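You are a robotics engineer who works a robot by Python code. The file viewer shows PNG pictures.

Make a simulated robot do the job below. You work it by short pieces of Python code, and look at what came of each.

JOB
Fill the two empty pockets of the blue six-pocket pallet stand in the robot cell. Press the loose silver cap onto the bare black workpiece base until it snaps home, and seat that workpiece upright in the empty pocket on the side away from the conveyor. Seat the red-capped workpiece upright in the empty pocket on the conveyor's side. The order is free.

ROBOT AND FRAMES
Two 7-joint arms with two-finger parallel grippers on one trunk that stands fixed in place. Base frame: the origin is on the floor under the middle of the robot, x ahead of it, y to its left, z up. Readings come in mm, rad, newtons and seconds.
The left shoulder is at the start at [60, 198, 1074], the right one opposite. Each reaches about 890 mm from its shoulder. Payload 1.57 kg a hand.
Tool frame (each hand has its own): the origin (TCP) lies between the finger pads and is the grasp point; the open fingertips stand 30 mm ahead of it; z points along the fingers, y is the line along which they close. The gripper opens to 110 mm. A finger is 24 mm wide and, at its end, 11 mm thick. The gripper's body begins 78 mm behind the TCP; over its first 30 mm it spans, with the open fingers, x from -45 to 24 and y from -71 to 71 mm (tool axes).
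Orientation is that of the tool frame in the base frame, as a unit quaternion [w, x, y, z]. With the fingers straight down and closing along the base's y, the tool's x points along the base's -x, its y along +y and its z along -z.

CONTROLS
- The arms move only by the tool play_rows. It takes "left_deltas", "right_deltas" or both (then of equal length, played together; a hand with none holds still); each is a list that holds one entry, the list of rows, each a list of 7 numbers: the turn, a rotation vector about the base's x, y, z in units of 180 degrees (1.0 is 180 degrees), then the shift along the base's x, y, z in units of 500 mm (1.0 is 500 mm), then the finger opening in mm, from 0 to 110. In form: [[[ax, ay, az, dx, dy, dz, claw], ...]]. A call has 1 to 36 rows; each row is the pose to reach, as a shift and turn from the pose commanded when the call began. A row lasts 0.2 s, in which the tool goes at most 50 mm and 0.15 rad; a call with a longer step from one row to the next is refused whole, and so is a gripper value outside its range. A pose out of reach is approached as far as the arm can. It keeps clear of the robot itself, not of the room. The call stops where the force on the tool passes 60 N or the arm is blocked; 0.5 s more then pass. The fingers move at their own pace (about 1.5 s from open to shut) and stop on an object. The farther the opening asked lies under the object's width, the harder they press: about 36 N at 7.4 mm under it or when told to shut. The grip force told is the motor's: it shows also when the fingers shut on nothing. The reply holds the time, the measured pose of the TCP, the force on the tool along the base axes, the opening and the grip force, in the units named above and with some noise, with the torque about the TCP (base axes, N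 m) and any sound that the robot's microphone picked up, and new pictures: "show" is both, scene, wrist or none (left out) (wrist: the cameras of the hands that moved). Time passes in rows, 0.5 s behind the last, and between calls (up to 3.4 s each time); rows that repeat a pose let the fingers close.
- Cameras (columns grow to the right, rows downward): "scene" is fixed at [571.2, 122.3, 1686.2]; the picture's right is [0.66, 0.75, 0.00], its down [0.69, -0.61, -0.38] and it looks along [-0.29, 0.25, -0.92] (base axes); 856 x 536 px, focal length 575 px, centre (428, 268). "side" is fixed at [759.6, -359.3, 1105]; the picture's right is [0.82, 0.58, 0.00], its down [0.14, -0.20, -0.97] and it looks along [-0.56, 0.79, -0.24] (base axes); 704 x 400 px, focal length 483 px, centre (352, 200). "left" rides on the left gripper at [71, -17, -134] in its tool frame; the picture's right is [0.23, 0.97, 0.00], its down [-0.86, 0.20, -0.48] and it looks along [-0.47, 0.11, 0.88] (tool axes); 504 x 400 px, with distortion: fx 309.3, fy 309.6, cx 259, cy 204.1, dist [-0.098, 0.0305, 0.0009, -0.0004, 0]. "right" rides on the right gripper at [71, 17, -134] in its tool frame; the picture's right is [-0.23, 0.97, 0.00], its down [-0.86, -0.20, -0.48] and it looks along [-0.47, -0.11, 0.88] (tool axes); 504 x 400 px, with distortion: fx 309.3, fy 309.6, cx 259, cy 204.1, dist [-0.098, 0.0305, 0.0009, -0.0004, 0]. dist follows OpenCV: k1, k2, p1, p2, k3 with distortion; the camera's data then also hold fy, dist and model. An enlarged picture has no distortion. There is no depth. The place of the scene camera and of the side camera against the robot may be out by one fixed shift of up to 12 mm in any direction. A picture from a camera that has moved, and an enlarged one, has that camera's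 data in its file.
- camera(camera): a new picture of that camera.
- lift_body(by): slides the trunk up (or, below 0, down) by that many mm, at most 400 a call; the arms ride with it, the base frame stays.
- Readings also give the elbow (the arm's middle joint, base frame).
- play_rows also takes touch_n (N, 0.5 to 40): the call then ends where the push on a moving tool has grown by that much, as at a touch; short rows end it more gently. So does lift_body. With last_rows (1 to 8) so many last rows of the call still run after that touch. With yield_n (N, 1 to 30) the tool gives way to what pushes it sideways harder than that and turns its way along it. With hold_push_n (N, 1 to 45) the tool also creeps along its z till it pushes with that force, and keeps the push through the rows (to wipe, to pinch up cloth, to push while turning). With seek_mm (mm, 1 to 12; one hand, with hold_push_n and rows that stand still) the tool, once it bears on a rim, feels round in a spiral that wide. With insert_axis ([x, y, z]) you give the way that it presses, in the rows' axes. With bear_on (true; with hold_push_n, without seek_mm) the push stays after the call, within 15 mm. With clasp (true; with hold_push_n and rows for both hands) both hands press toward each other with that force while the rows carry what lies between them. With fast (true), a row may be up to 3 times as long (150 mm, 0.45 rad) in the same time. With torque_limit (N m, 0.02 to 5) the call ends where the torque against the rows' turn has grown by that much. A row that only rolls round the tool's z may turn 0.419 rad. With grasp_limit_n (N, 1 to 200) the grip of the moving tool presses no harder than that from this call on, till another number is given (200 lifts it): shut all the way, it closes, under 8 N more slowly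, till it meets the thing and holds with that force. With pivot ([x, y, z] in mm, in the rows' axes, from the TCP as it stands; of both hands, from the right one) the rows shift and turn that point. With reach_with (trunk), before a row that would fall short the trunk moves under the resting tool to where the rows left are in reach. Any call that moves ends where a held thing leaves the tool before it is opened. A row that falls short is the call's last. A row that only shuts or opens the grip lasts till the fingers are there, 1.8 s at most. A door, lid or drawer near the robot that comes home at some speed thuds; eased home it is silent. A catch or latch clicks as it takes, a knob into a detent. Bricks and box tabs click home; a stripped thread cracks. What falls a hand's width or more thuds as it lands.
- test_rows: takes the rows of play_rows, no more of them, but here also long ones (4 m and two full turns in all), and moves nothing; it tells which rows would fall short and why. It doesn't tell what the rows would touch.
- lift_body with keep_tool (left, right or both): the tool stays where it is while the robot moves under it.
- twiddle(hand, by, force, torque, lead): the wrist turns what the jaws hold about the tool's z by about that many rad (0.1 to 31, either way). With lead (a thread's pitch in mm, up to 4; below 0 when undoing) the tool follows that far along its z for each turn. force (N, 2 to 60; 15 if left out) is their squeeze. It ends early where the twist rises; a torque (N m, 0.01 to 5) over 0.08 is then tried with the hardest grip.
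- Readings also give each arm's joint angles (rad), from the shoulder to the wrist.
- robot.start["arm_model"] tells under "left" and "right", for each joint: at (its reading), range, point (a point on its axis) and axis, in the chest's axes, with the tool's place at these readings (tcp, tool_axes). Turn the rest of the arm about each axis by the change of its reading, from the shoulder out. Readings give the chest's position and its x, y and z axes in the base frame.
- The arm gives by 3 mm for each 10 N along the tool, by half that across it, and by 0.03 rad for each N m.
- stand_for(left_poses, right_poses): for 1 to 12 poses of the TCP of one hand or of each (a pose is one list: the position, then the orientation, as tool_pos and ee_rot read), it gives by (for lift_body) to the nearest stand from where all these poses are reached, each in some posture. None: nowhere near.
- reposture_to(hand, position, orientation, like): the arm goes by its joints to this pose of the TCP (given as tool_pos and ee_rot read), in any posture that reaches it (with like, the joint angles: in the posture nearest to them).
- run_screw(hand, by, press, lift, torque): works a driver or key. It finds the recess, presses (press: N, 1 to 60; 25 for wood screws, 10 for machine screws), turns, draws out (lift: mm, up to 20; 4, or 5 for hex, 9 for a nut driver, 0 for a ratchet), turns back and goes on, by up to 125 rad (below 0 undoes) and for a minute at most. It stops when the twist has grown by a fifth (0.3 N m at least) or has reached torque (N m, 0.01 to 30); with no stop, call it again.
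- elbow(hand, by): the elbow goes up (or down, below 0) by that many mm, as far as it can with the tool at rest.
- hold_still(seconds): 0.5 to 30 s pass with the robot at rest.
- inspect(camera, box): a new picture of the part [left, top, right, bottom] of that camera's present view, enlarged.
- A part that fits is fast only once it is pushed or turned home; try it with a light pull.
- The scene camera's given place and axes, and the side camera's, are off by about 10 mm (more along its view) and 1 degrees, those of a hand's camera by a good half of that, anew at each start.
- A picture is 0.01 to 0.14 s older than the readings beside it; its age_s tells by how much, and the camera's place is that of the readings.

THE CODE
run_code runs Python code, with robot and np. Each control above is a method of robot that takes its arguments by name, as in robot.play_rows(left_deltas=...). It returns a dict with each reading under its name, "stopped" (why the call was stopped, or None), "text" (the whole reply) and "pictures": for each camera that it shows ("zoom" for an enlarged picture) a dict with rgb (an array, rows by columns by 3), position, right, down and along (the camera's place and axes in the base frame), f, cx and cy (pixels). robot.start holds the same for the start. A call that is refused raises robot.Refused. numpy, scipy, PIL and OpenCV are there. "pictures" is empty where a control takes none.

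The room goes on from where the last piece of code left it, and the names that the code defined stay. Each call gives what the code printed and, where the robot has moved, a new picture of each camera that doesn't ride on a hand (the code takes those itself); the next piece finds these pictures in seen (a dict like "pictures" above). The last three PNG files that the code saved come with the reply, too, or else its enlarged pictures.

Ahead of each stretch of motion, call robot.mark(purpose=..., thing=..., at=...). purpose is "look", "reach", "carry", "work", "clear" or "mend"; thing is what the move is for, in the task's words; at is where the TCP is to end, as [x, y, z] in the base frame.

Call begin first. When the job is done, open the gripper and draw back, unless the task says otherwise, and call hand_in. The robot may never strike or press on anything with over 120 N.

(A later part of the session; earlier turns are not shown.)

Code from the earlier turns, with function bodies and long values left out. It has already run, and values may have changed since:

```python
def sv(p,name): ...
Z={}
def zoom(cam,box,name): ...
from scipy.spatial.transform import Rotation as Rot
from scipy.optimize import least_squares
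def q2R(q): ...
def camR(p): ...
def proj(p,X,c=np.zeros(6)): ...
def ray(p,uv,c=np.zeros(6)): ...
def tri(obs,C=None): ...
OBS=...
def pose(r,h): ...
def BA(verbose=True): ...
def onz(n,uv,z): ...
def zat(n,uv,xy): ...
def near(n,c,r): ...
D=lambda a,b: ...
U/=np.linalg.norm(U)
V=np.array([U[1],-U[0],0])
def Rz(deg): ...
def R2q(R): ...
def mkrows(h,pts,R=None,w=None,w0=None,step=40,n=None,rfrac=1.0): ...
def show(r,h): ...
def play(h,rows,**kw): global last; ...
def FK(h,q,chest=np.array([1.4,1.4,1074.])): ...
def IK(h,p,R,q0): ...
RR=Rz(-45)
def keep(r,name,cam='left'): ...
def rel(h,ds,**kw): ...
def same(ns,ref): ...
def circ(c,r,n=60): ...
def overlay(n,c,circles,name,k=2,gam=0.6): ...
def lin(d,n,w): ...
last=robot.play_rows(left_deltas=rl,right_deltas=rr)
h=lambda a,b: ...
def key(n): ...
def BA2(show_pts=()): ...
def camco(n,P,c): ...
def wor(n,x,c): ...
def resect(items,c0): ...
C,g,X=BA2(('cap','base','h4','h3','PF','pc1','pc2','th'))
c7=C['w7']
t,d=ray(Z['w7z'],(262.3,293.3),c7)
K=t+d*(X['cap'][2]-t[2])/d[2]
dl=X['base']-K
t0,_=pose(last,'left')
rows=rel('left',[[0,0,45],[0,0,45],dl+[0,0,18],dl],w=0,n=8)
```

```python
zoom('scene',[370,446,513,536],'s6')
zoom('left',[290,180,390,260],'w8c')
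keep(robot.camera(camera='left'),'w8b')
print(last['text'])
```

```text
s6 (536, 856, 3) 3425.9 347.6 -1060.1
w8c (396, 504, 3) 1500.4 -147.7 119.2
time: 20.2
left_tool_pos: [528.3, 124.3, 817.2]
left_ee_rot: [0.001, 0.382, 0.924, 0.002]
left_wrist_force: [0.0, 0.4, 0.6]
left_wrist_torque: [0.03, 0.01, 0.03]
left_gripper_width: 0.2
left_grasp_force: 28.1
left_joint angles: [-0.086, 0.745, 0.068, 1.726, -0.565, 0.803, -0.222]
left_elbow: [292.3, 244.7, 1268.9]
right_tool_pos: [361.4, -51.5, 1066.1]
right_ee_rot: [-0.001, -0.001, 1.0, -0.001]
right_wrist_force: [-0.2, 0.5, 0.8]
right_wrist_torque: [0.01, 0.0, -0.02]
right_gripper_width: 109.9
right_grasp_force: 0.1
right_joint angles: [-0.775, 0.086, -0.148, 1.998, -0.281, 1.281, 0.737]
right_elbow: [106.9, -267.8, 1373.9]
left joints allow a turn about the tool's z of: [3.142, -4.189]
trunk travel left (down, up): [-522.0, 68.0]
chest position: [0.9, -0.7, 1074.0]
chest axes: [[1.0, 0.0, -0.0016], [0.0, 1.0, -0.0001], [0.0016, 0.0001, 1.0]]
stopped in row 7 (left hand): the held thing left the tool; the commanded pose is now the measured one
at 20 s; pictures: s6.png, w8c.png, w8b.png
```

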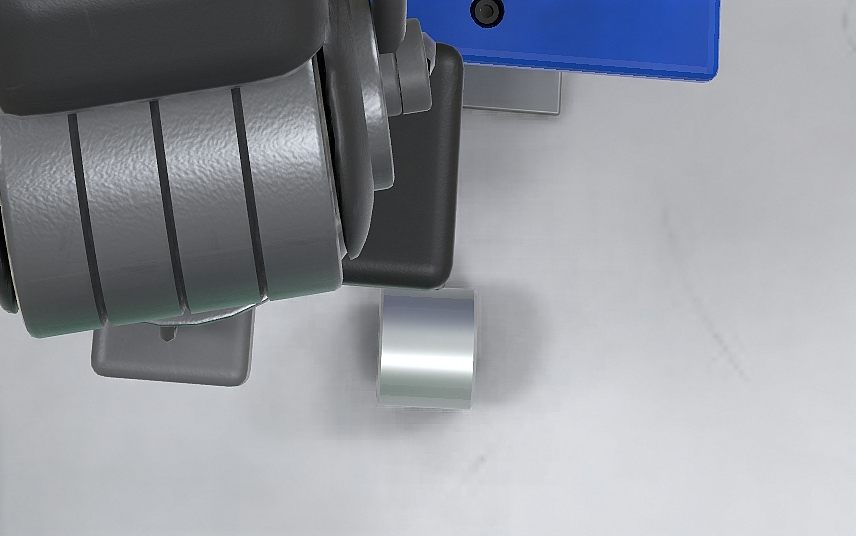

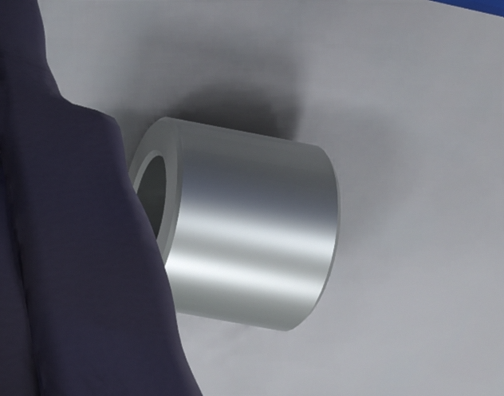

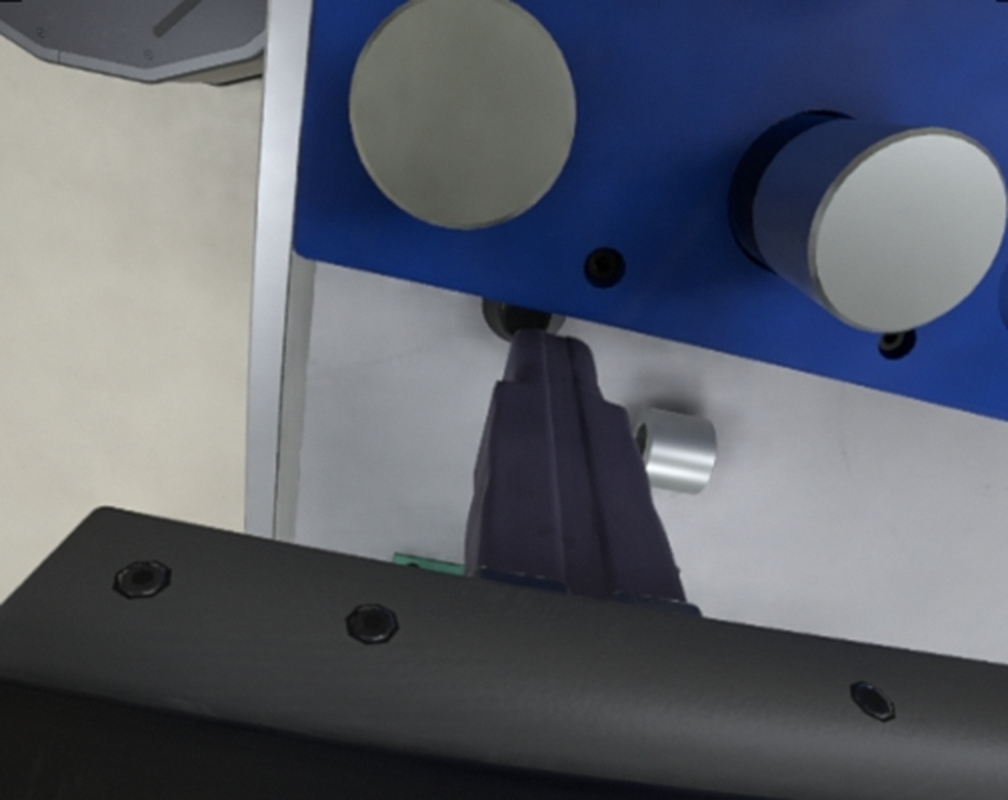

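```python
def onz(n,uv,z):
    p=Z[n]; t,d=ray(p,uv,C.get(key(n),C[p['cam']])); return t+d*(z-t[2])/d[2]
L=onz('s6',(427.5,349),755);print('lying',L,L@U,L@V)
a=onz('s6',(477,290.5),755)+onz('s6',(472,409),755)-onz('s6',(384,288),755)-onz('s6',(379,407),755)
b=onz('s6',(477,290.5),755)-onz('s6',(472,409),755)+onz('s6',(384,288),755)-onz('s6',(379,407),755)
print(np.degrees(np.arctan2(a[1],a[0])),np.degrees(np.arctan2(b[1],b[0]))-90)
a=onz('w8c',(322,148),760)-onz('w8c',(167,117),760);print(np.degrees(np.arctan2(a[1],a[0])))
for z in (730,740,750,760,770):
    print(z,[round(onz(n,uv,z)@U,1) for n,uv in [('w6',h(155,100)),('w7',h(83,100)),('w8',h(263,100)),('z1',(170,250)),('r1',(82,50))]],[round(onz(n,uv,z)@U,1) for n,uv in [('w6',h(196,100)),('w7',h(131,100)),('w8',h(303,100)),('z1',(196,250)),('r1',(104,50))]])
q0=np.array(last['left_joint angles'])
def Rtilt(yaw,pitch):
    # fingers point down, leaning by pitch toward the heading yaw; camera on the heading's side
    f=np.array([np.cos(np.radians(yaw)),np.sin(np.radians(yaw)),0]);p=np.radians(pitch)
    z=f*np.sin(p)+np.array([0,0,-np.cos(p)]);x=f*np.cos(p)+np.array([0,0,np.sin(p)])
    return np.c_[x,np.cross(z,x),z]
t0,R0=pose(last,'left')
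def row(p,R,w): return [float(x) for x in list(Rot.from_matrix(R@R0.T).as_rotvec()/np.pi)+list((np.array(p)-t0)/500)+[w]]
for al in (15,20,23,26,30):
    R=Rtilt(45,-al);p=L-17*R[:,2];q,e=IK('left',p,R,q0);print(al,q.round(2),round(e,1),robot.test_rows(left_deltas=[[row(p+[0,0,45],R,45),row(p,R,45)]])['text'])
for be in (55,65,70):
    R=Rtilt(45,be);p=520*U+340*V+[0,0,753]-17*R[:,2];q,e=IK('left',p,R,q);print(be,q.round(2),round(e,1),FK('left',q)[2][3:].round().tolist())
    print(robot.test_rows(left_deltas=[[row(L+[0,0,60],Rtilt(45,-15),45),row(p+[0,0,45],R,45),row(p,R,45)]],right_deltas=[[[0,0,0,-0.04,-0.3,0,110]]*3])['text'])
```

```text
lying [593.99680265 140.71233459 755.        ] 519.2243093724171 320.9957620074949
48.038854763125805 46.20888409410918
45.79087370112264
730 [np.float64(362.7), np.float64(364.3), np.float64(360.0), np.float64(352.5), np.float64(343.2)] [np.float64(376.1), np.float64(377.3), np.float64(372.8), np.float64(366.8), np.float64(357.1)]
740 [np.float64(368.0), np.float64(370.8), np.float64(363.7), np.float64(353.9), np.float64(341.9)] [np.float64(380.8), np.float64(383.1), np.float64(375.9), np.float64(368.1), np.float64(355.4)]
750 [np.float64(373.4), np.float64(377.4), np.float64(367.5), np.float64(355.4), np.float64(340.5)] [np.float64(385.6), np.float64(389.0), np.float64(379.1), np.float64(369.4), np.float64(353.7)]
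760 [np.float64(378.8), np.float64(383.9), np.float64(371.2), np.float64(356.8), np.float64(339.1)] [np.float64(390.3), np.float64(394.8), np.float64(382.2), np.float64(370.7), np.float64(352.1)]
770 [np.float64(384.2), np.float64(390.5), np.float64(374.9), np.float64(358.2), np.float64(337.7)] [np.float64(395.0), np.float64(400.6), np.float64(385.4), np.float64(372.0), np.float64(350.4)]
15 [ 0.26  1.16  0.43  1.11 -0.61  1.19 -2.05] 0.0 every row is in reach
20 [ 0.27  1.22  0.45  0.98 -0.55  1.29 -2.12] 0.0 every row is in reach
23 [ 0.27  1.26  0.46  0.9  -0.52  1.36 -2.16] 0.0 every row is in reach
26 [ 0.23  1.3   0.37  0.8  -0.4   1.41 -2.23] 0.0 every row is in reach
30 [ 0.1   1.29  0.    0.78 -0.    1.41 -2.39] 9.3 left hand would fall short: row 1, 2 (row 1: joint 6 at its end (1 is at the shoulder); short by 6.0 mm and 0.14 rad; no clear posture reaches the last pose from here; it does with the tool turned by [0.192, -0.192, 0.0] rad about the base axes; with reach_with the robot looks for a place from which the rows are in reach)
55 [-1.26  1.81 -1.1   1.67  0.15  0.36 -1.53] 0.0 [[181.0, -87.0, 1084.0], [279.0, -89.0, 1027.0], [457.0, -23.0, 902.0], [498.0, 18.0, 862.0]]
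every row is in reach
65 [-1.36  2.03 -1.15  1.62  0.17  0.43 -1.37] 0.0 [[149.0, -94.0, 1022.0], [248.0, -100.0, 968.0], [441.0, -39.0, 863.0], [486.0, 6.0, 833.0]]
every row is in reach
70 [-1.36  2.06 -1.12  1.58 -0.06  0.48 -1.13] 0.0 [[148.0, -92.0, 1012.0], [245.0, -101.0, 954.0], [435.0, -45.0, 842.0], [482.0, 2.0, 818.0]]
every row is in reach
at 20 s; pictures: scene, side
```

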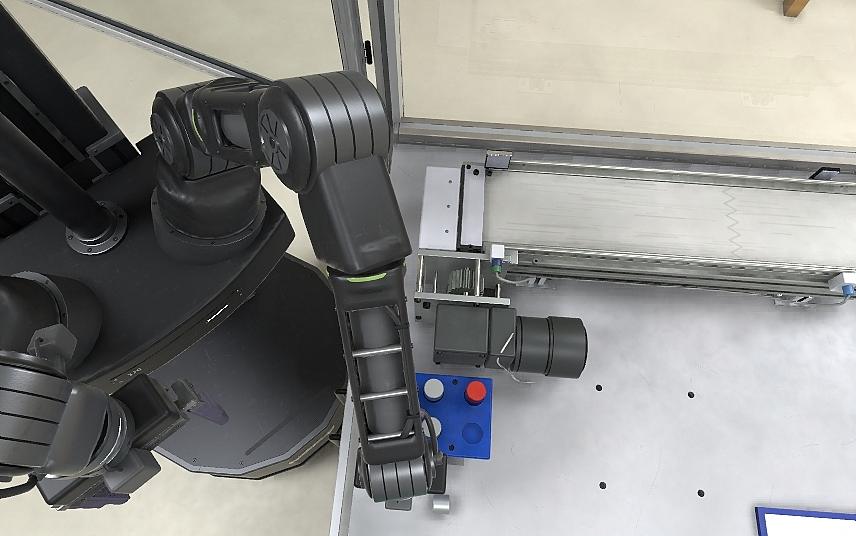

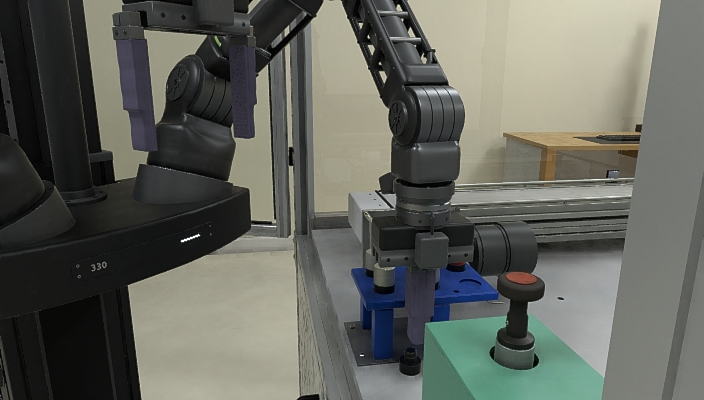

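```python
AL=23;YAW=46.2
ax=np.array([np.cos(np.radians(YAW)),np.sin(np.radians(YAW)),0])
R1=Rtilt(YAW,-AL);G1=L+6*ax-22*R1[:,2];print(G1)
t0,R0=pose(last,'left')
rl=mkrows('left',[t0+[35,-12,14],G1+[0,0,58],G1+[0,0,36]],R1,46,0)
n=len(rl[0])
for i,rw in enumerate(rl[0]): rw[6]=0. if i<n*0.4 else 46.
rr=rel('right',[[-20,-140,0]],w=110,n=n)
for rw in rl[0]:
    p=t0+np.array(rw[3:6])*500;R=Rot.from_rotvec(np.array(rw[:3])*np.pi).as_matrix()@R0
    fin=np.array([p+R@[x,y*(rw[6]/2+17),z] for x in(-14,14) for y in(-1,1) for z in(-20,30)])
    print(p.round(),round((fin@V).min()),round(fin[:,2].min()))
tr=robot.test_rows(left_deltas=rl,right_deltas=rr)['text'];print(tr);assert tr.startswith('every')
robot.mark(purpose='mend',thing='silver cap lying on its side',at=[float(x) for x in G1])
last=robot.play_rows(left_deltas=rl,right_deltas=rr);show(last,'left');print(last['left_joint angles'],last['left_elbow'])
keep(robot.camera(camera='left'),'w9')
zoom('left',[205,120,335,230],'w9z')
zoom('scene',[370,446,513,536],'s7')
```

```text
[604.09938313 151.24720811 775.25110678]
[529. 124. 817.] 272 787
[531. 124. 818.] 273 788
[534. 123. 819.] 275 789
[538. 122. 821.] 277 790
[543. 122. 822.] 279 791
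[549. 122. 824.] 282 792
[555. 124. 825.] 284 793
[562. 125. 827.] 286 794
[569. 128. 827.] 274 792
[575. 131. 828.] 274 792
[582. 135. 828.] 274 792
[588. 138. 827.] 275 792
[593. 142. 825.] 276 790
[597. 145. 823.] 277 789
[601. 148. 821.] 278 786
[603. 150. 817.] 279 783
[604. 151. 814.] 280 781
[604. 151. 812.] 280 779
[604. 151. 811.] 280 778
every row is in reach
t 24.5 stop None pos [604.7, 149.9, 810.4] q [0.076, 0.902, 0.384, -0.183] F [0.0, 0.4, -0.1] T [-0.05, -0.05, -0.01] w 45.6 g 0.0
  | left joints allow a turn about the tool's z of: [0.873, -5.411]
  | right joints allow a turn about the tool's z of: [2.618, -3.491]
[0.237, 1.187, 0.422, 0.892, -0.454, 1.414, -2.159] [350.3, 280.1, 1135.3]
w9z (396, 504, 3) 1100.1 211.8 302.9
s7 (536, 856, 3) 3425.9 347.6 -1060.1
at 24 s; pictures: scene, side, w9.png, w9z.png, s7.png
```

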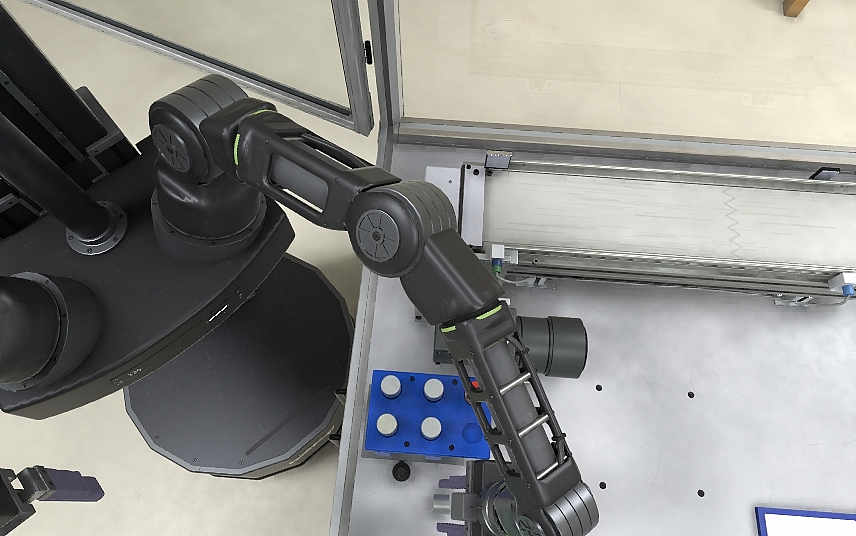

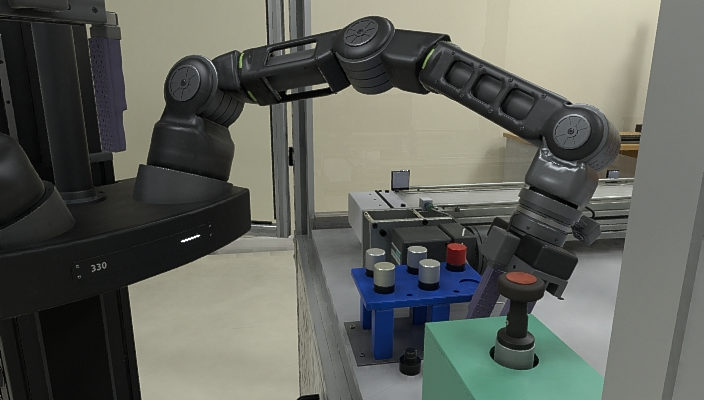

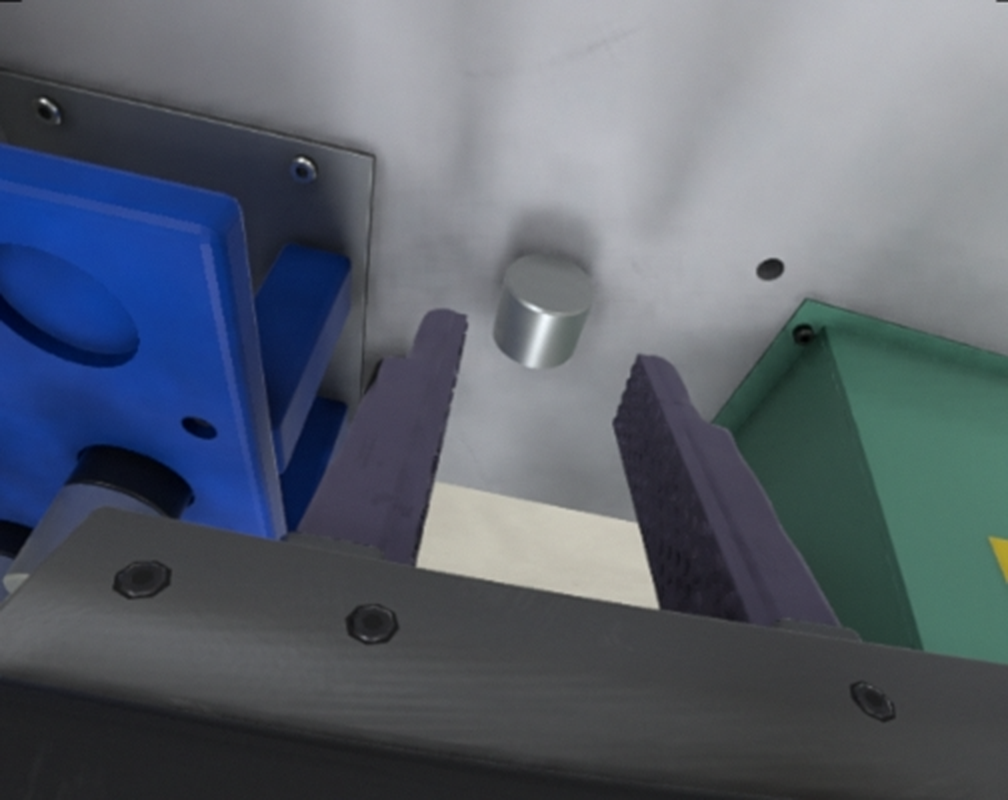

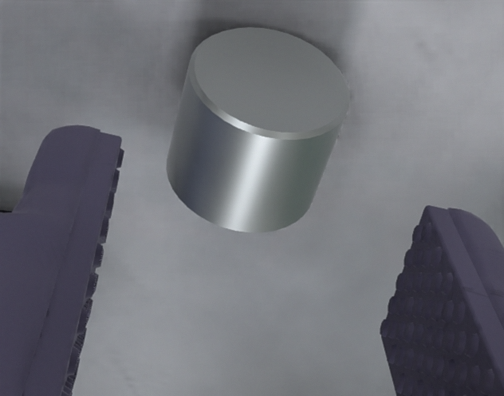

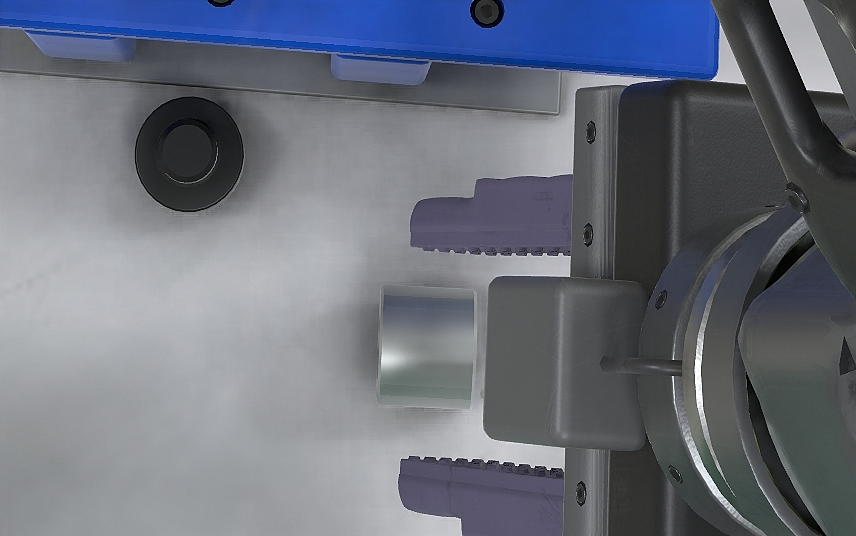

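```python
same(['w9z'],'w9')
c9=resect([('w9',X['pc2'],h(374.5,156)),('w9',X['th'],h(769.5,269)),('w9',X['h4'],h(199,427.5)),('w9',X['g1'],h(803,336))],C['left'])
t0,R0=pose(last,'left')
tc=wor('w9',camco('w9',t0,C['left']),c9);print('tcp read',t0,'by camera',tc,'G1',G1)
e=L+11.4*ax;print(proj(Z['w9z'],e,c9),'seen',(270,80))
for sy,uv in((-1,(411,246)),(1,(401,460))):
    P=tc+R0@[-11.5,sy*23.7,29.1];print(P.round(1),onz('s7',uv,P[2]).round(1))
print('tilt',np.degrees(np.arccos(-R0[2,2])),'y axis',R0[:,1].round(4),R1[:,1].round(4))
```

```text
resid [ 0.6  0.1  0.4  0.2 -0.3 -2.  -0.2 -0.5  0.5 -1.2 -0.   0.2 -0.3  1.4]
tcp read [604.7 149.9 810.4] by camera [606.25034085 151.71362406 811.32180249] G1 [604.09938313 151.24720811 775.25110678]
[272.9383432  82.2360398] seen (270, 80)
[573.9 152.4 789.1] [573.1 152.2 789.1]
[608.1 119.6 788.9] [607.6 119.  788.9]
tilt 22.854295549546514 y axis [ 0.7203 -0.6936 -0.0034] [ 0.7218 -0.6921  0.    ]
at 24 s; pictures: none, as the robot has not moved
```

```python
rows=rel('left',[[-1.4,-0.1,-36.2]],w=40,w0=46,n=4)
rows[0].append(rows[0][-1][:6]+[0])
r=play('left',rows,grasp_limit_n=20)
keep(robot.camera(camera='left'),'w10')
zoom('left',[205,120,335,230],'w10z');same(['w10z'],'w10')
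zoom('scene',[370,446,513,536],'s8')
```

```text
t 26.8 stop None pos [603.5, 152.1, 775.4] q [0.076, 0.902, 0.384, -0.182] F [0.4, 0.1, 0.6] T [-0.03, -0.03, 0.01] w 27.1 g 17.5
  | left joints allow a turn about the tool's z of: [0.873, -5.585]
w10z (396, 504, 3) 1100.1 211.8 302.9
s8 (536, 856, 3) 3425.9 347.6 -1060.1
at 27 s; pictures: scene, side, w10.png, w10z.png, s8.png
```

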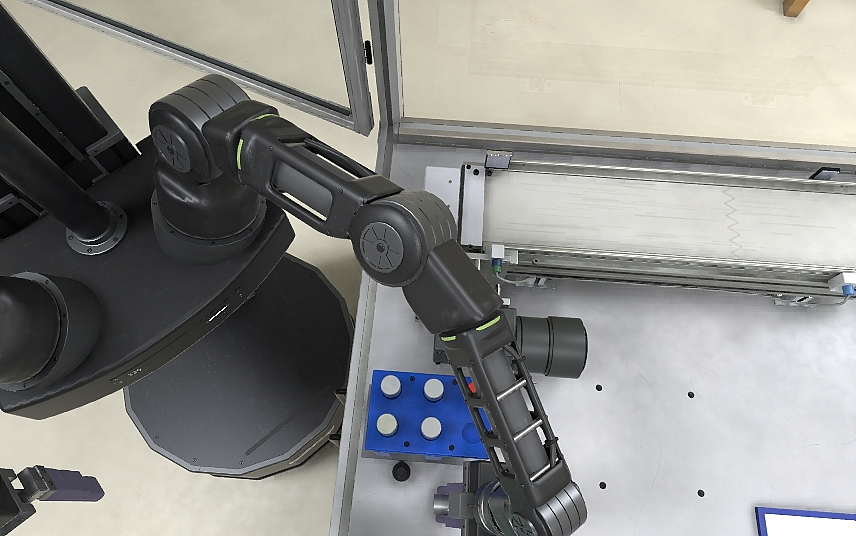

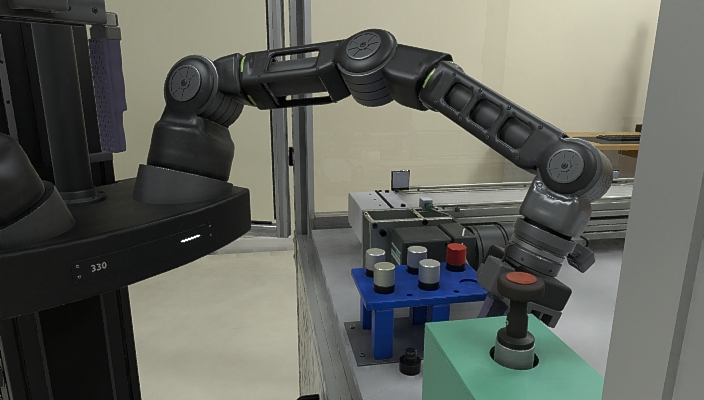

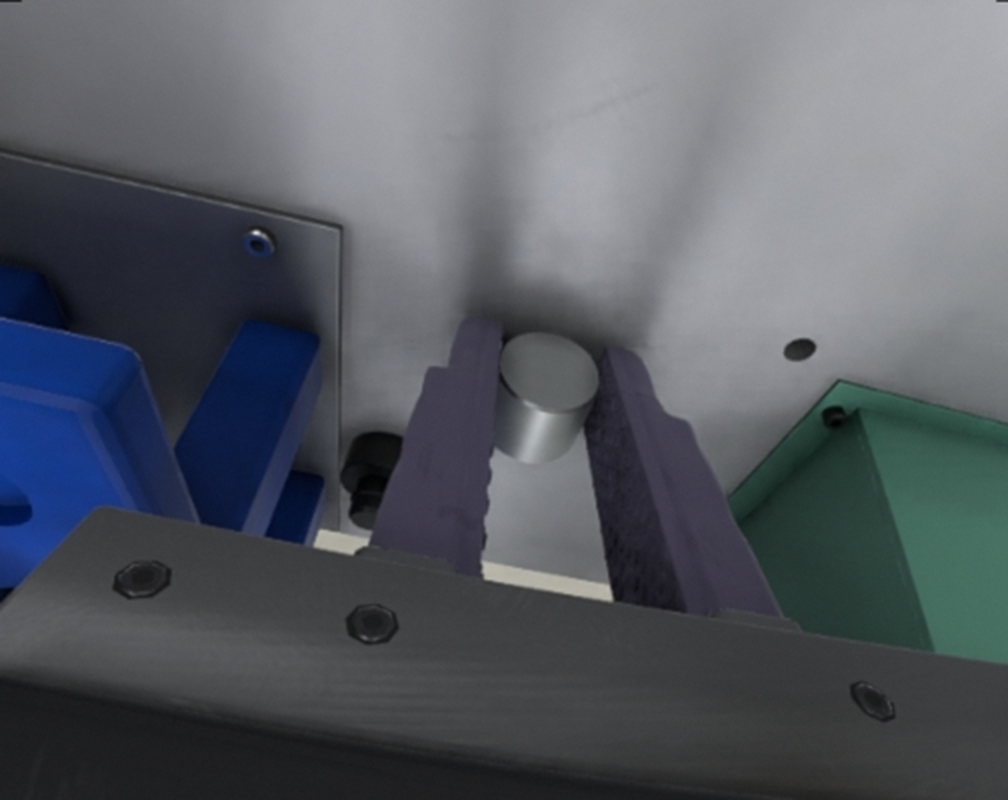

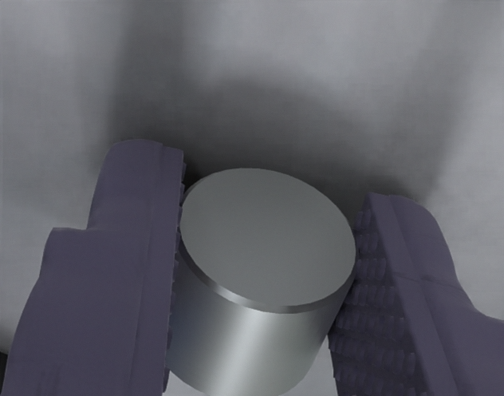

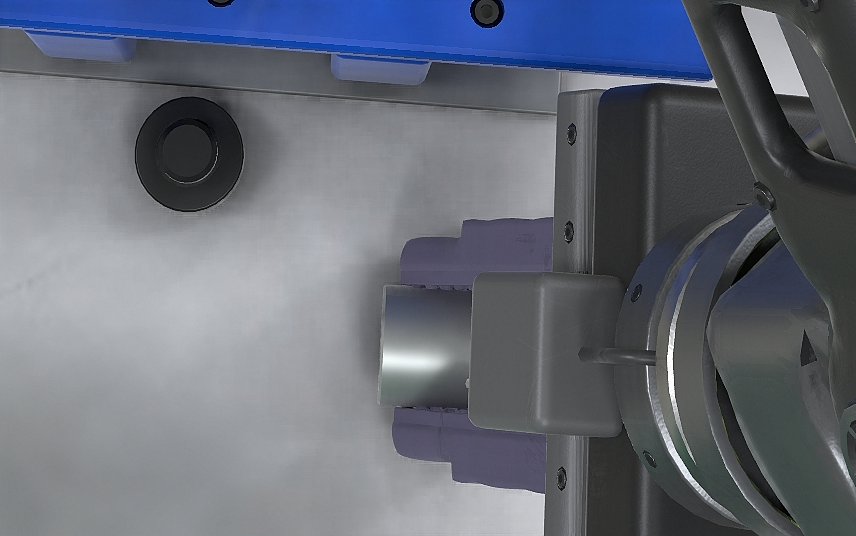

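```python
def grid(x,y,z,n=(3,7,5)): return np.array(np.meshgrid(np.linspace(*x,n[0]),np.linspace(*y,n[1]),np.linspace(*z,n[2]))).reshape(3,-1).T
rng=np.random.default_rng(0);sph=rng.normal(size=(150,3));sph/=np.linalg.norm(sph,axis=1)[:,None]
def hand_pts(w):
    return np.vstack([grid((-11.5,11.5),(-w/2-12,w/2+12),(-8,29),(3,4,5)),grid((-13.5,13.5),(-w/2-17,w/2+17),(-78,-8),(3,4,12)),grid((-22,24),(-61,61),(-130,-78),(6,13,7)),grid((-45,-22),(-17,17),(-125,-78)),
      np.vstack([circ([0,0,z],42,24) for z in np.linspace(-200,-130,6)]),sph*62+[0,0,-243],sph*28+[71,-17,-140]])
BOX={'pallet':([403,141,816],[584,257,828]),'wp':([419,153,828],[570,237,862]),'green':([422,418,740],[532,600,885]),'base':([441,264,740],[470,293,770]),'table':([380,-300,600],[1200,900,741])}
def clear(p,R,w):
    P=p+hand_pts(w)@R.T;Q=np.c_[P@U,P@V,P[:,2]]
    return {k:round(float(np.linalg.norm(np.maximum(0,np.maximum(np.array(lo)-Q,Q-np.array(hi))),axis=1).min())) for k,(lo,hi) in BOX.items()}
t0,R0=pose(last,'left');R0=R1.copy()
ct=R1.T@(L-G1);print('cap in tool',ct)
E=475*U+345*V+[0,0,752.4];YE=35
n=20;poses=[]
for i in range(1,n+1):
    s=i/n;a=3*s*s-2*s**3
    c=L+(E+[0,0,6]-L)*a+[0,0,22*np.sin(np.pi*s)]
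    R=Rtilt(YAW+(YE-YAW)*a**2,-AL+90*a);poses.append((c-R@ct+(t0-G1),R))
rl=[[row(p,R,0) for p,R in poses]]
for p,R in poses: print(p.round(),clear(p,R,28))
print(robot.test_rows(left_deltas=rl)['text'])
q=np.array(last['left_joint angles'])
for p,R in poses: q,e=IK('left',p,R,q)
print(q.round(2),FK('left',q)[2].round(),last['right_tool_pos'],last['right_elbow'])
```

```text
cap in tool [-5.52302912e+00 -6.49884258e-15  2.43443868e+01]
[603. 152. 779.] {'pallet': 14, 'wp': 21, 'green': 39, 'base': 41, 'table': 7}
[602. 150. 783.] {'pallet': 20, 'wp': 22, 'green': 38, 'base': 40, 'table': 11}
[601. 148. 787.] {'pallet': 26, 'wp': 22, 'green': 36, 'base': 39, 'table': 15}
[600. 145. 791.] {'pallet': 33, 'wp': 24, 'green': 35, 'base': 38, 'table': 19}
[598. 141. 794.] {'pallet': 35, 'wp': 26, 'green': 33, 'base': 36, 'table': 23}
[595. 136. 798.] {'pallet': 37, 'wp': 29, 'green': 32, 'base': 34, 'table': 27}
[593. 131. 800.] {'pallet': 39, 'wp': 33, 'green': 30, 'base': 32, 'table': 30}
[590. 126. 802.] {'pallet': 40, 'wp': 33, 'green': 29, 'base': 30, 'table': 31}
[587. 120. 803.] {'pallet': 42, 'wp': 33, 'green': 27, 'base': 29, 'table': 31}
[583. 115. 803.] {'pallet': 41, 'wp': 33, 'green': 25, 'base': 27, 'table': 31}
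[580. 109. 803.] {'pallet': 35, 'wp': 33, 'green': 24, 'base': 25, 'table': 31}
[577. 104. 801.] {'pallet': 28, 'wp': 33, 'green': 24, 'base': 24, 'table': 30}
[574.  99. 799.] {'pallet': 20, 'wp': 33, 'green': 24, 'base': 23, 'table': 29}
[571.  95. 796.] {'pallet': 13, 'wp': 34, 'green': 24, 'base': 22, 'table': 27}
[569.  91. 793.] {'pallet': 13, 'wp': 34, 'green': 27, 'base': 21, 'table': 25}
[567.  88. 789.] {'pallet': 12, 'wp': 34, 'green': 33, 'base': 18, 'table': 23}
[565.  85. 785.] {'pallet': 12, 'wp': 34, 'green': 39, 'base': 16, 'table': 20}
[564.  83. 781.] {'pallet': 12, 'wp': 35, 'green': 44, 'base': 14, 'table': 17}
[563.  82. 777.] {'pallet': 12, 'wp': 35, 'green': 47, 'base': 14, 'table': 14}
[563.  82. 773.] {'pallet': 12, 'wp': 36, 'green': 47, 'base': 13, 'table': 10}
every row is in reach
[-0.71  1.31 -0.24  1.82 -1.8   1.15 -0.26] [[  61.  144.  924.]
 [  60.  199. 1075.]
 [ 128.  152. 1117.]
 [ 298.   32. 1185.]
 [ 343.   -7. 1089.]
 [ 379.  -47.  868.]
 [ 432.  -10.  841.]] [340.6, -190.8, 1066.1] [34.9, -329.9, 1353.7]
at 27 s; pictures: scene, side
```

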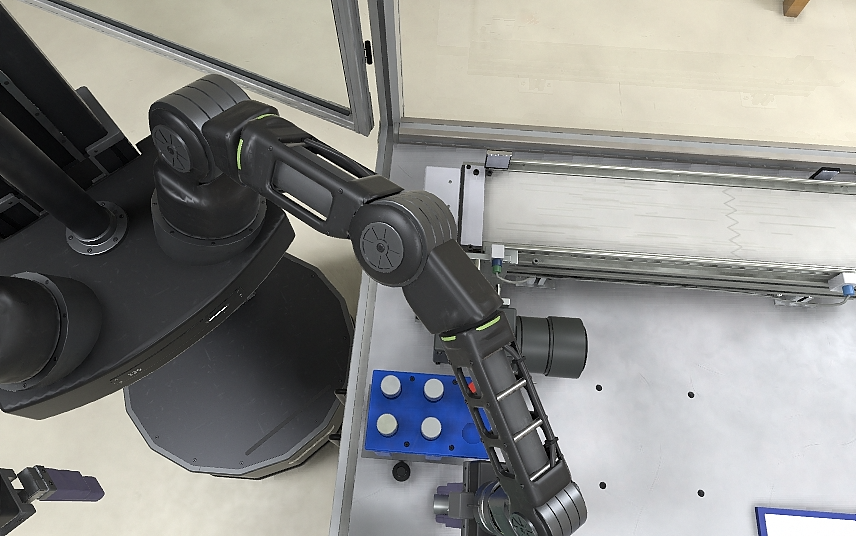

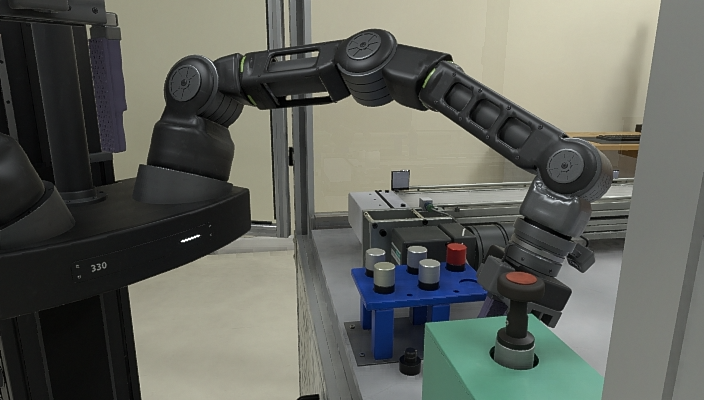

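```python
E=471*U+351*V+[0,0,752.4];YE=35
poses=[]
for i in range(1,n+1):
    s=i/n;a=3*s*s-2*s**3
    c=L+(E+[0,0,6]-L)*a+[0,0,18*np.sin(np.pi*s)]
    R=Rtilt(YAW+(YE-YAW)*a**2,-AL+90*a);poses.append((c-R@ct+(t0-G1),R))
rl=[[row(p,R,0) for p,R in poses]]
cl=[clear(p,R,28) for p,R in poses];print({k:min(c[k] for c in cl) for k in BOX})
tr=robot.test_rows(left_deltas=rl)['text'];print(tr);assert tr.startswith('every')
robot.mark(purpose='mend',thing='silver cap, stood upright again',at=[float(x) for x in poses[-1][0]-[0,0,6]])
r=play('left',rl);print(poses[-1][0],np.round(R2q(poses[-1][1]),3),last['left_joint angles'],last['left_elbow'])
keep(robot.camera(camera='left'),'w11')
zoom('left',[205,120,335,230],'w11z');same(['w11z'],'w11')
zoom('scene',[340,446,483,536],'s9')
```

```text
{'pallet': 13, 'wp': 21, 'green': 19, 'base': 20, 'table': 6}
every row is in reach
t 31.8 stop None pos [564.8, 74.5, 771.3] q [-0.166, 0.794, 0.252, 0.527] F [-0.6, 0.1, -0.4] T [-0.01, 0.02, -0.02] w 27.1 g 17.5
  | left joints allow a turn about the tool's z of: [2.618, -3.316]
[563.97576918  74.62186683 773.14497805] [-0.166  0.795  0.251  0.526] [-0.798, 1.33, -0.309, 1.803, -1.73, 1.084, -0.257] [282.9, 14.9, 1184.0]
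w11z (396, 504, 3) 1100.1 211.8 302.9
s9 (536, 856, 3) 3425.9 526.3 -1060.1
at 32 s; pictures: scene, side, w11.png, w11z.png, s9.png
```

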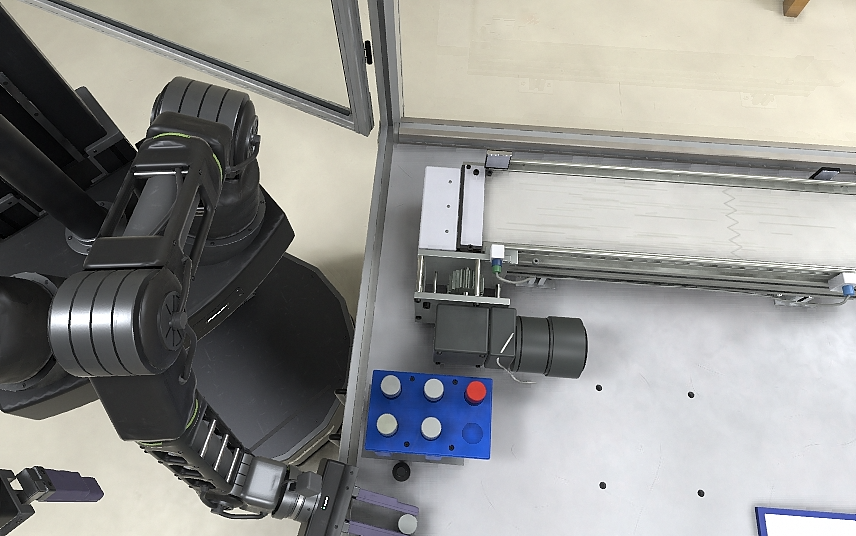

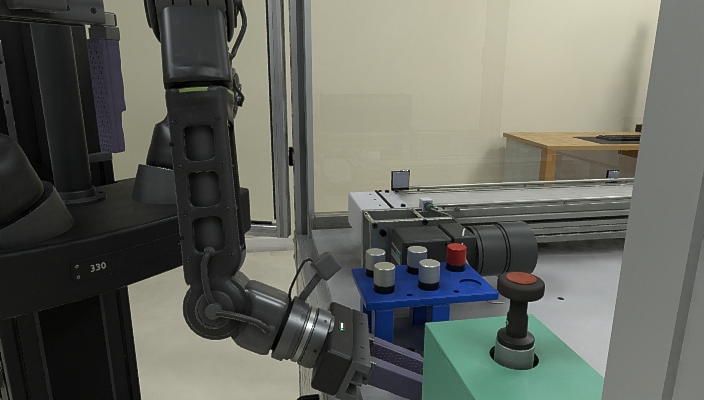

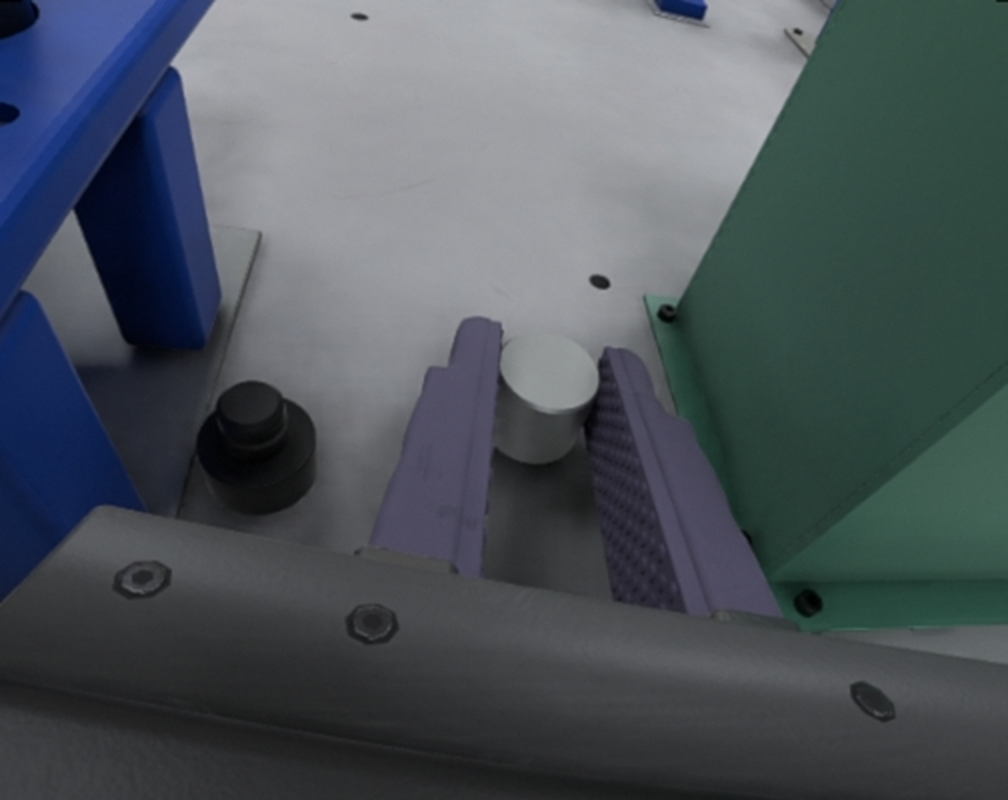

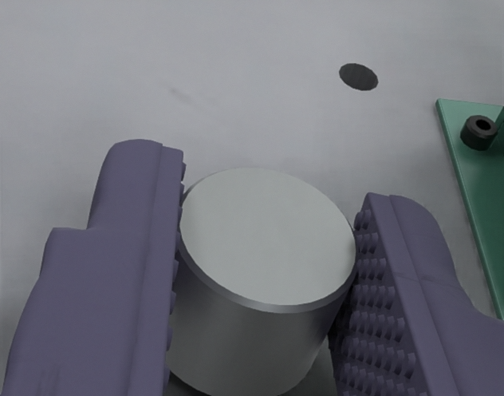

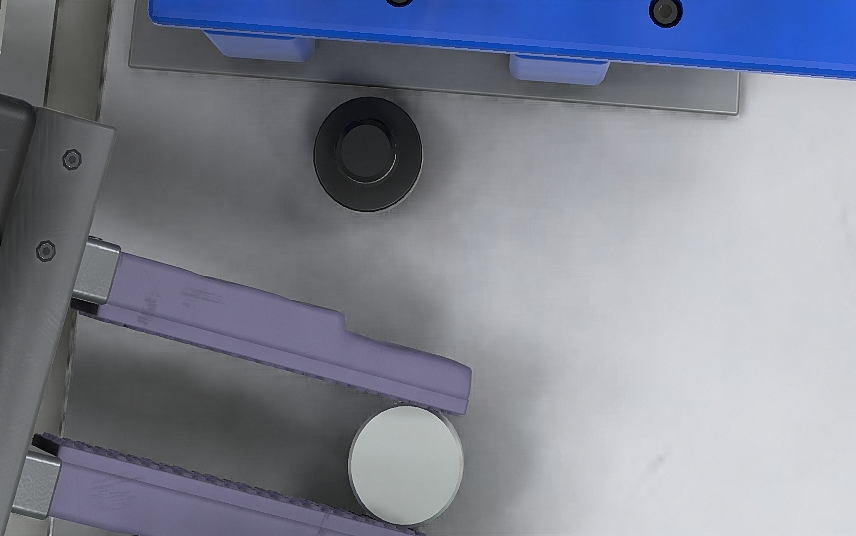

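```python
r=play('left',lin([0,0,-9],6,0),touch_n=3)
zoom('scene',[340,446,483,536],'s10')
t0,R0=pose(last,'left')
K0=onz('s9',(406,464.5),769);K0[2]=763.8;print(K0)
BOX['cap']=([K0@U-14,K0@V-14,740],[K0@U+14,K0@V+14,764])
n=24;poses=[];c0=t0+R0@ct;hov=np.r_[K0[:2],812];c1=hov+RR@ct
for i in range(1,n+1):
    s=i/n;sm=lambda s:3*np.clip(s,0,1)**2-2*np.clip(s,0,1)**3
    a=sm((s-0.04)/0.8);b=sm((s-0.14)/0.86)
    c=c0+(c1-c0)*np.array([sm(s),sm(s),sm(s/0.3)])+[0,0,22*np.sin(np.pi*s)]-10*np.sin(np.pi*sm(s))*V
    R=Rtilt(35+100*b,67*(1-a));poses.append((c-R@ct,R))
rl=[[[0,0,0,0,0,0,46]]+[row(p,R,46) for p,R in poses]]
for p,R in poses: print(p.round(),clear(p,R,46))
print(max(Rot.from_matrix(poses[i+1][1]@poses[i][1].T).magnitude() for i in range(n-1)))
print(robot.test_rows(left_deltas=rl)['text'])
```

```text
t 33.5 stop stopped in row 6 (left hand): the force on the tool changed by as much as was asked; the commanded pose now lies on the row's line, as far along as the tool got pos [564.4, 74.0, 767.2] q [-0.166, 0.795, 0.252, 0.526] F [1.2, 0.6, 0.0] T [0.01, -0.02, -0.01] w 27.1 g 17.4
  | left joints allow a turn about the tool's z of: [2.618, -3.316]
  | stopped in row 6 (left hand): the force on the tool changed by as much as was asked; the commanded pose now lies on the row's line, as far along as the tool got
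s10 (536, 856, 3) 3425.9 526.3 -1060.1
[581.44063991  86.11984566 763.8       ]
[564.  74. 772.] {'pallet': 19, 'wp': 43, 'green': 31, 'base': 11, 'table': 9, 'cap': 0}
[564.  74. 780.] {'pallet': 19, 'wp': 43, 'green': 31, 'base': 12, 'table': 17, 'cap': 0}
[564.  75. 790.] {'pallet': 19, 'wp': 42, 'green': 32, 'base': 16, 'table': 26, 'cap': 3}
[564.  76. 800.] {'pallet': 20, 'wp': 41, 'green': 33, 'base': 23, 'table': 36, 'cap': 13}
[564.  77. 810.] {'pallet': 25, 'wp': 42, 'green': 33, 'base': 27, 'table': 45, 'cap': 22}
[565.  78. 819.] {'pallet': 33, 'wp': 46, 'green': 30, 'base': 30, 'table': 52, 'cap': 29}
[566.  79. 825.] {'pallet': 43, 'wp': 52, 'green': 21, 'base': 33, 'table': 56, 'cap': 33}
[568.  80. 827.] {'pallet': 49, 'wp': 58, 'green': 14, 'base': 34, 'table': 58, 'cap': 35}
[569.  81. 830.] {'pallet': 50, 'wp': 65, 'green': 9, 'base': 35, 'table': 60, 'cap': 37}
[571.  82. 832.] {'pallet': 49, 'wp': 69, 'green': 2, 'base': 36, 'table': 61, 'cap': 38}
[573.  84. 833.] {'pallet': 48, 'wp': 69, 'green': 3, 'base': 37, 'table': 61, 'cap': 38}
[574.  86. 834.] {'pallet': 47, 'wp': 69, 'green': 9, 'base': 39, 'table': 62, 'cap': 39}
[576.  87. 834.] {'pallet': 48, 'wp': 70, 'green': 14, 'base': 41, 'table': 62, 'cap': 39}
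[577.  89. 834.] {'pallet': 51, 'wp': 72, 'green': 18, 'base': 42, 'table': 62, 'cap': 39}
[578.  90. 833.] {'pallet': 54, 'wp': 74, 'green': 20, 'base': 41, 'table': 61, 'cap': 38}
[579.  90. 832.] {'pallet': 58, 'wp': 77, 'green': 24, 'base': 40, 'table': 60, 'cap': 37}
[579.  90. 830.] {'pallet': 61, 'wp': 80, 'green': 26, 'base': 40, 'table': 59, 'cap': 36}
[579.  90. 828.] {'pallet': 64, 'wp': 82, 'green': 28, 'base': 41, 'table': 57, 'cap': 34}
[580.  90. 825.] {'pallet': 67, 'wp': 83, 'green': 28, 'base': 43, 'table': 55, 'cap': 32}
[580.  89. 823.] {'pallet': 71, 'wp': 81, 'green': 28, 'base': 45, 'table': 53, 'cap': 30}
[581.  88. 820.] {'pallet': 75, 'wp': 79, 'green': 26, 'base': 46, 'table': 50, 'cap': 27}
[581.  87. 818.] {'pallet': 78, 'wp': 77, 'green': 25, 'base': 48, 'table': 48, 'cap': 25}
[581.  86. 815.] {'pallet': 79, 'wp': 75, 'green': 24, 'base': 48, 'table': 45, 'cap': 22}
[581.  86. 812.] {'pallet': 80, 'wp': 73, 'green': 23, 'base': 48, 'table': 42, 'cap': 19}
0.15264243543553718
every row is in reach
at 34 s; pictures: scene, side, s10.png
```

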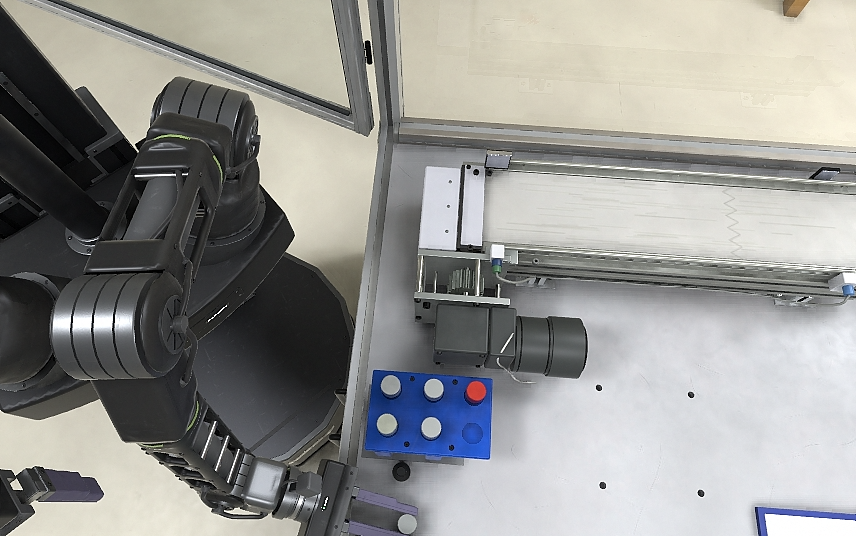

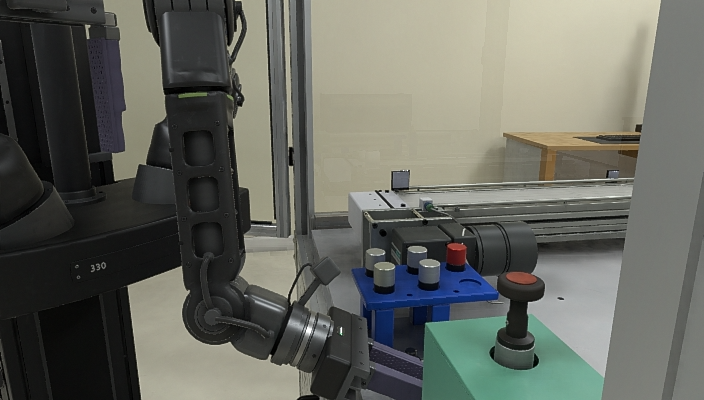

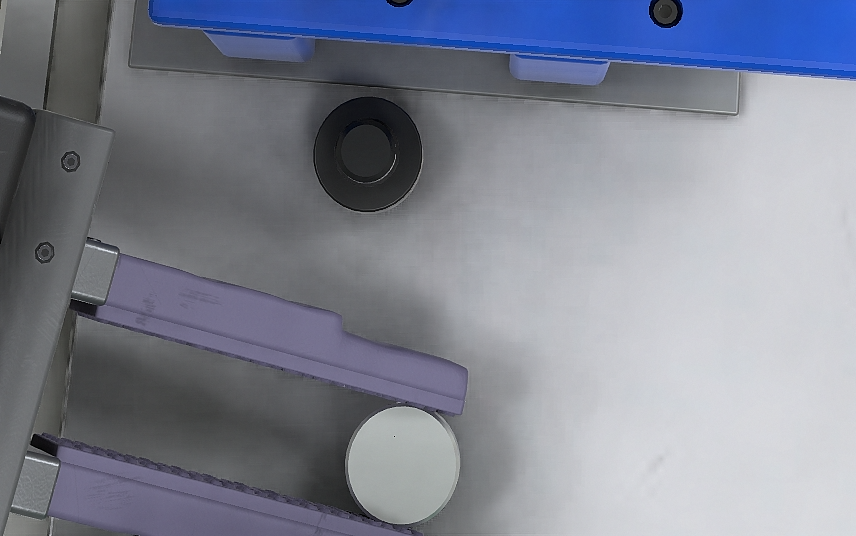

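```python
K0=onz('s10',(402.5,465),763.8)
n=26;poses=[];hov=np.r_[K0[:2],812];c1=hov+RR@ct
for i in range(1,n+1):
    s=i/n
    a=sm((s-0.02)/0.72);b=sm((s-0.22)/0.78)
    c=c0+(c1-c0)*np.array([sm(s),sm(s),sm(s/0.3)])+[0,0,22*np.sin(np.pi*s)]-22*np.sin(np.pi*sm((s-0.04)/0.9))*V
    R=Rtilt(35+100*b,67*(1-a));poses.append((c-R@ct,R))
rl=[[[0,0,0,0,0,0,42]]+[row(p,R,42) for p,R in poses]]
cl=[clear(p,R,42) for p,R in poses];mn={k:min(c[k] for c in cl) for k in BOX};print(mn)
st=max(Rot.from_matrix(poses[i+1][1]@poses[i][1].T).magnitude() for i in range(n-1));print(st)
tr=robot.test_rows(left_deltas=rl)['text'];print(tr)
assert tr.startswith('every') and st<0.15 and mn['green']>=15 and mn['pallet']>=12
robot.mark(purpose='mend',thing='silver cap, to be gripped from above',at=[float(K0[0]),float(K0[1]),773.5])
r=play('left',rl);print(last['left_joint angles'],last['left_elbow'])
keep(robot.camera(camera='left'),'w12')
zoom('left',[205,120,335,230],'w12z');zoom('left',[200,0,310,90],'w12b');same(['w12z','w12b'],'w12')
```

```text
{'pallet': 18, 'wp': 36, 'green': 20, 'base': 14, 'table': 8, 'cap': 0}
0.14563758387015957
every row is in reach
t 39.7 stop None pos [581.1, 84.6, 811.5] q [0.0, 0.384, 0.923, 0.002] F [0.6, 0.3, -0.1] T [-0.03, 0.0, -0.02] w 42.0 g 0.0
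  | left joints allow a turn about the tool's z of: [2.967, -4.189]
[-0.253, 0.923, -0.087, 1.438, -0.363, 0.883, -0.344] [320.9, 193.2, 1241.8]
w12z (396, 504, 3) 1100.1 211.8 302.9
w12b (396, 504, 3) 1252.7 268.5 863.9
at 40 s; pictures: scene, side, w12.png, w12z.png, w12b.png
```

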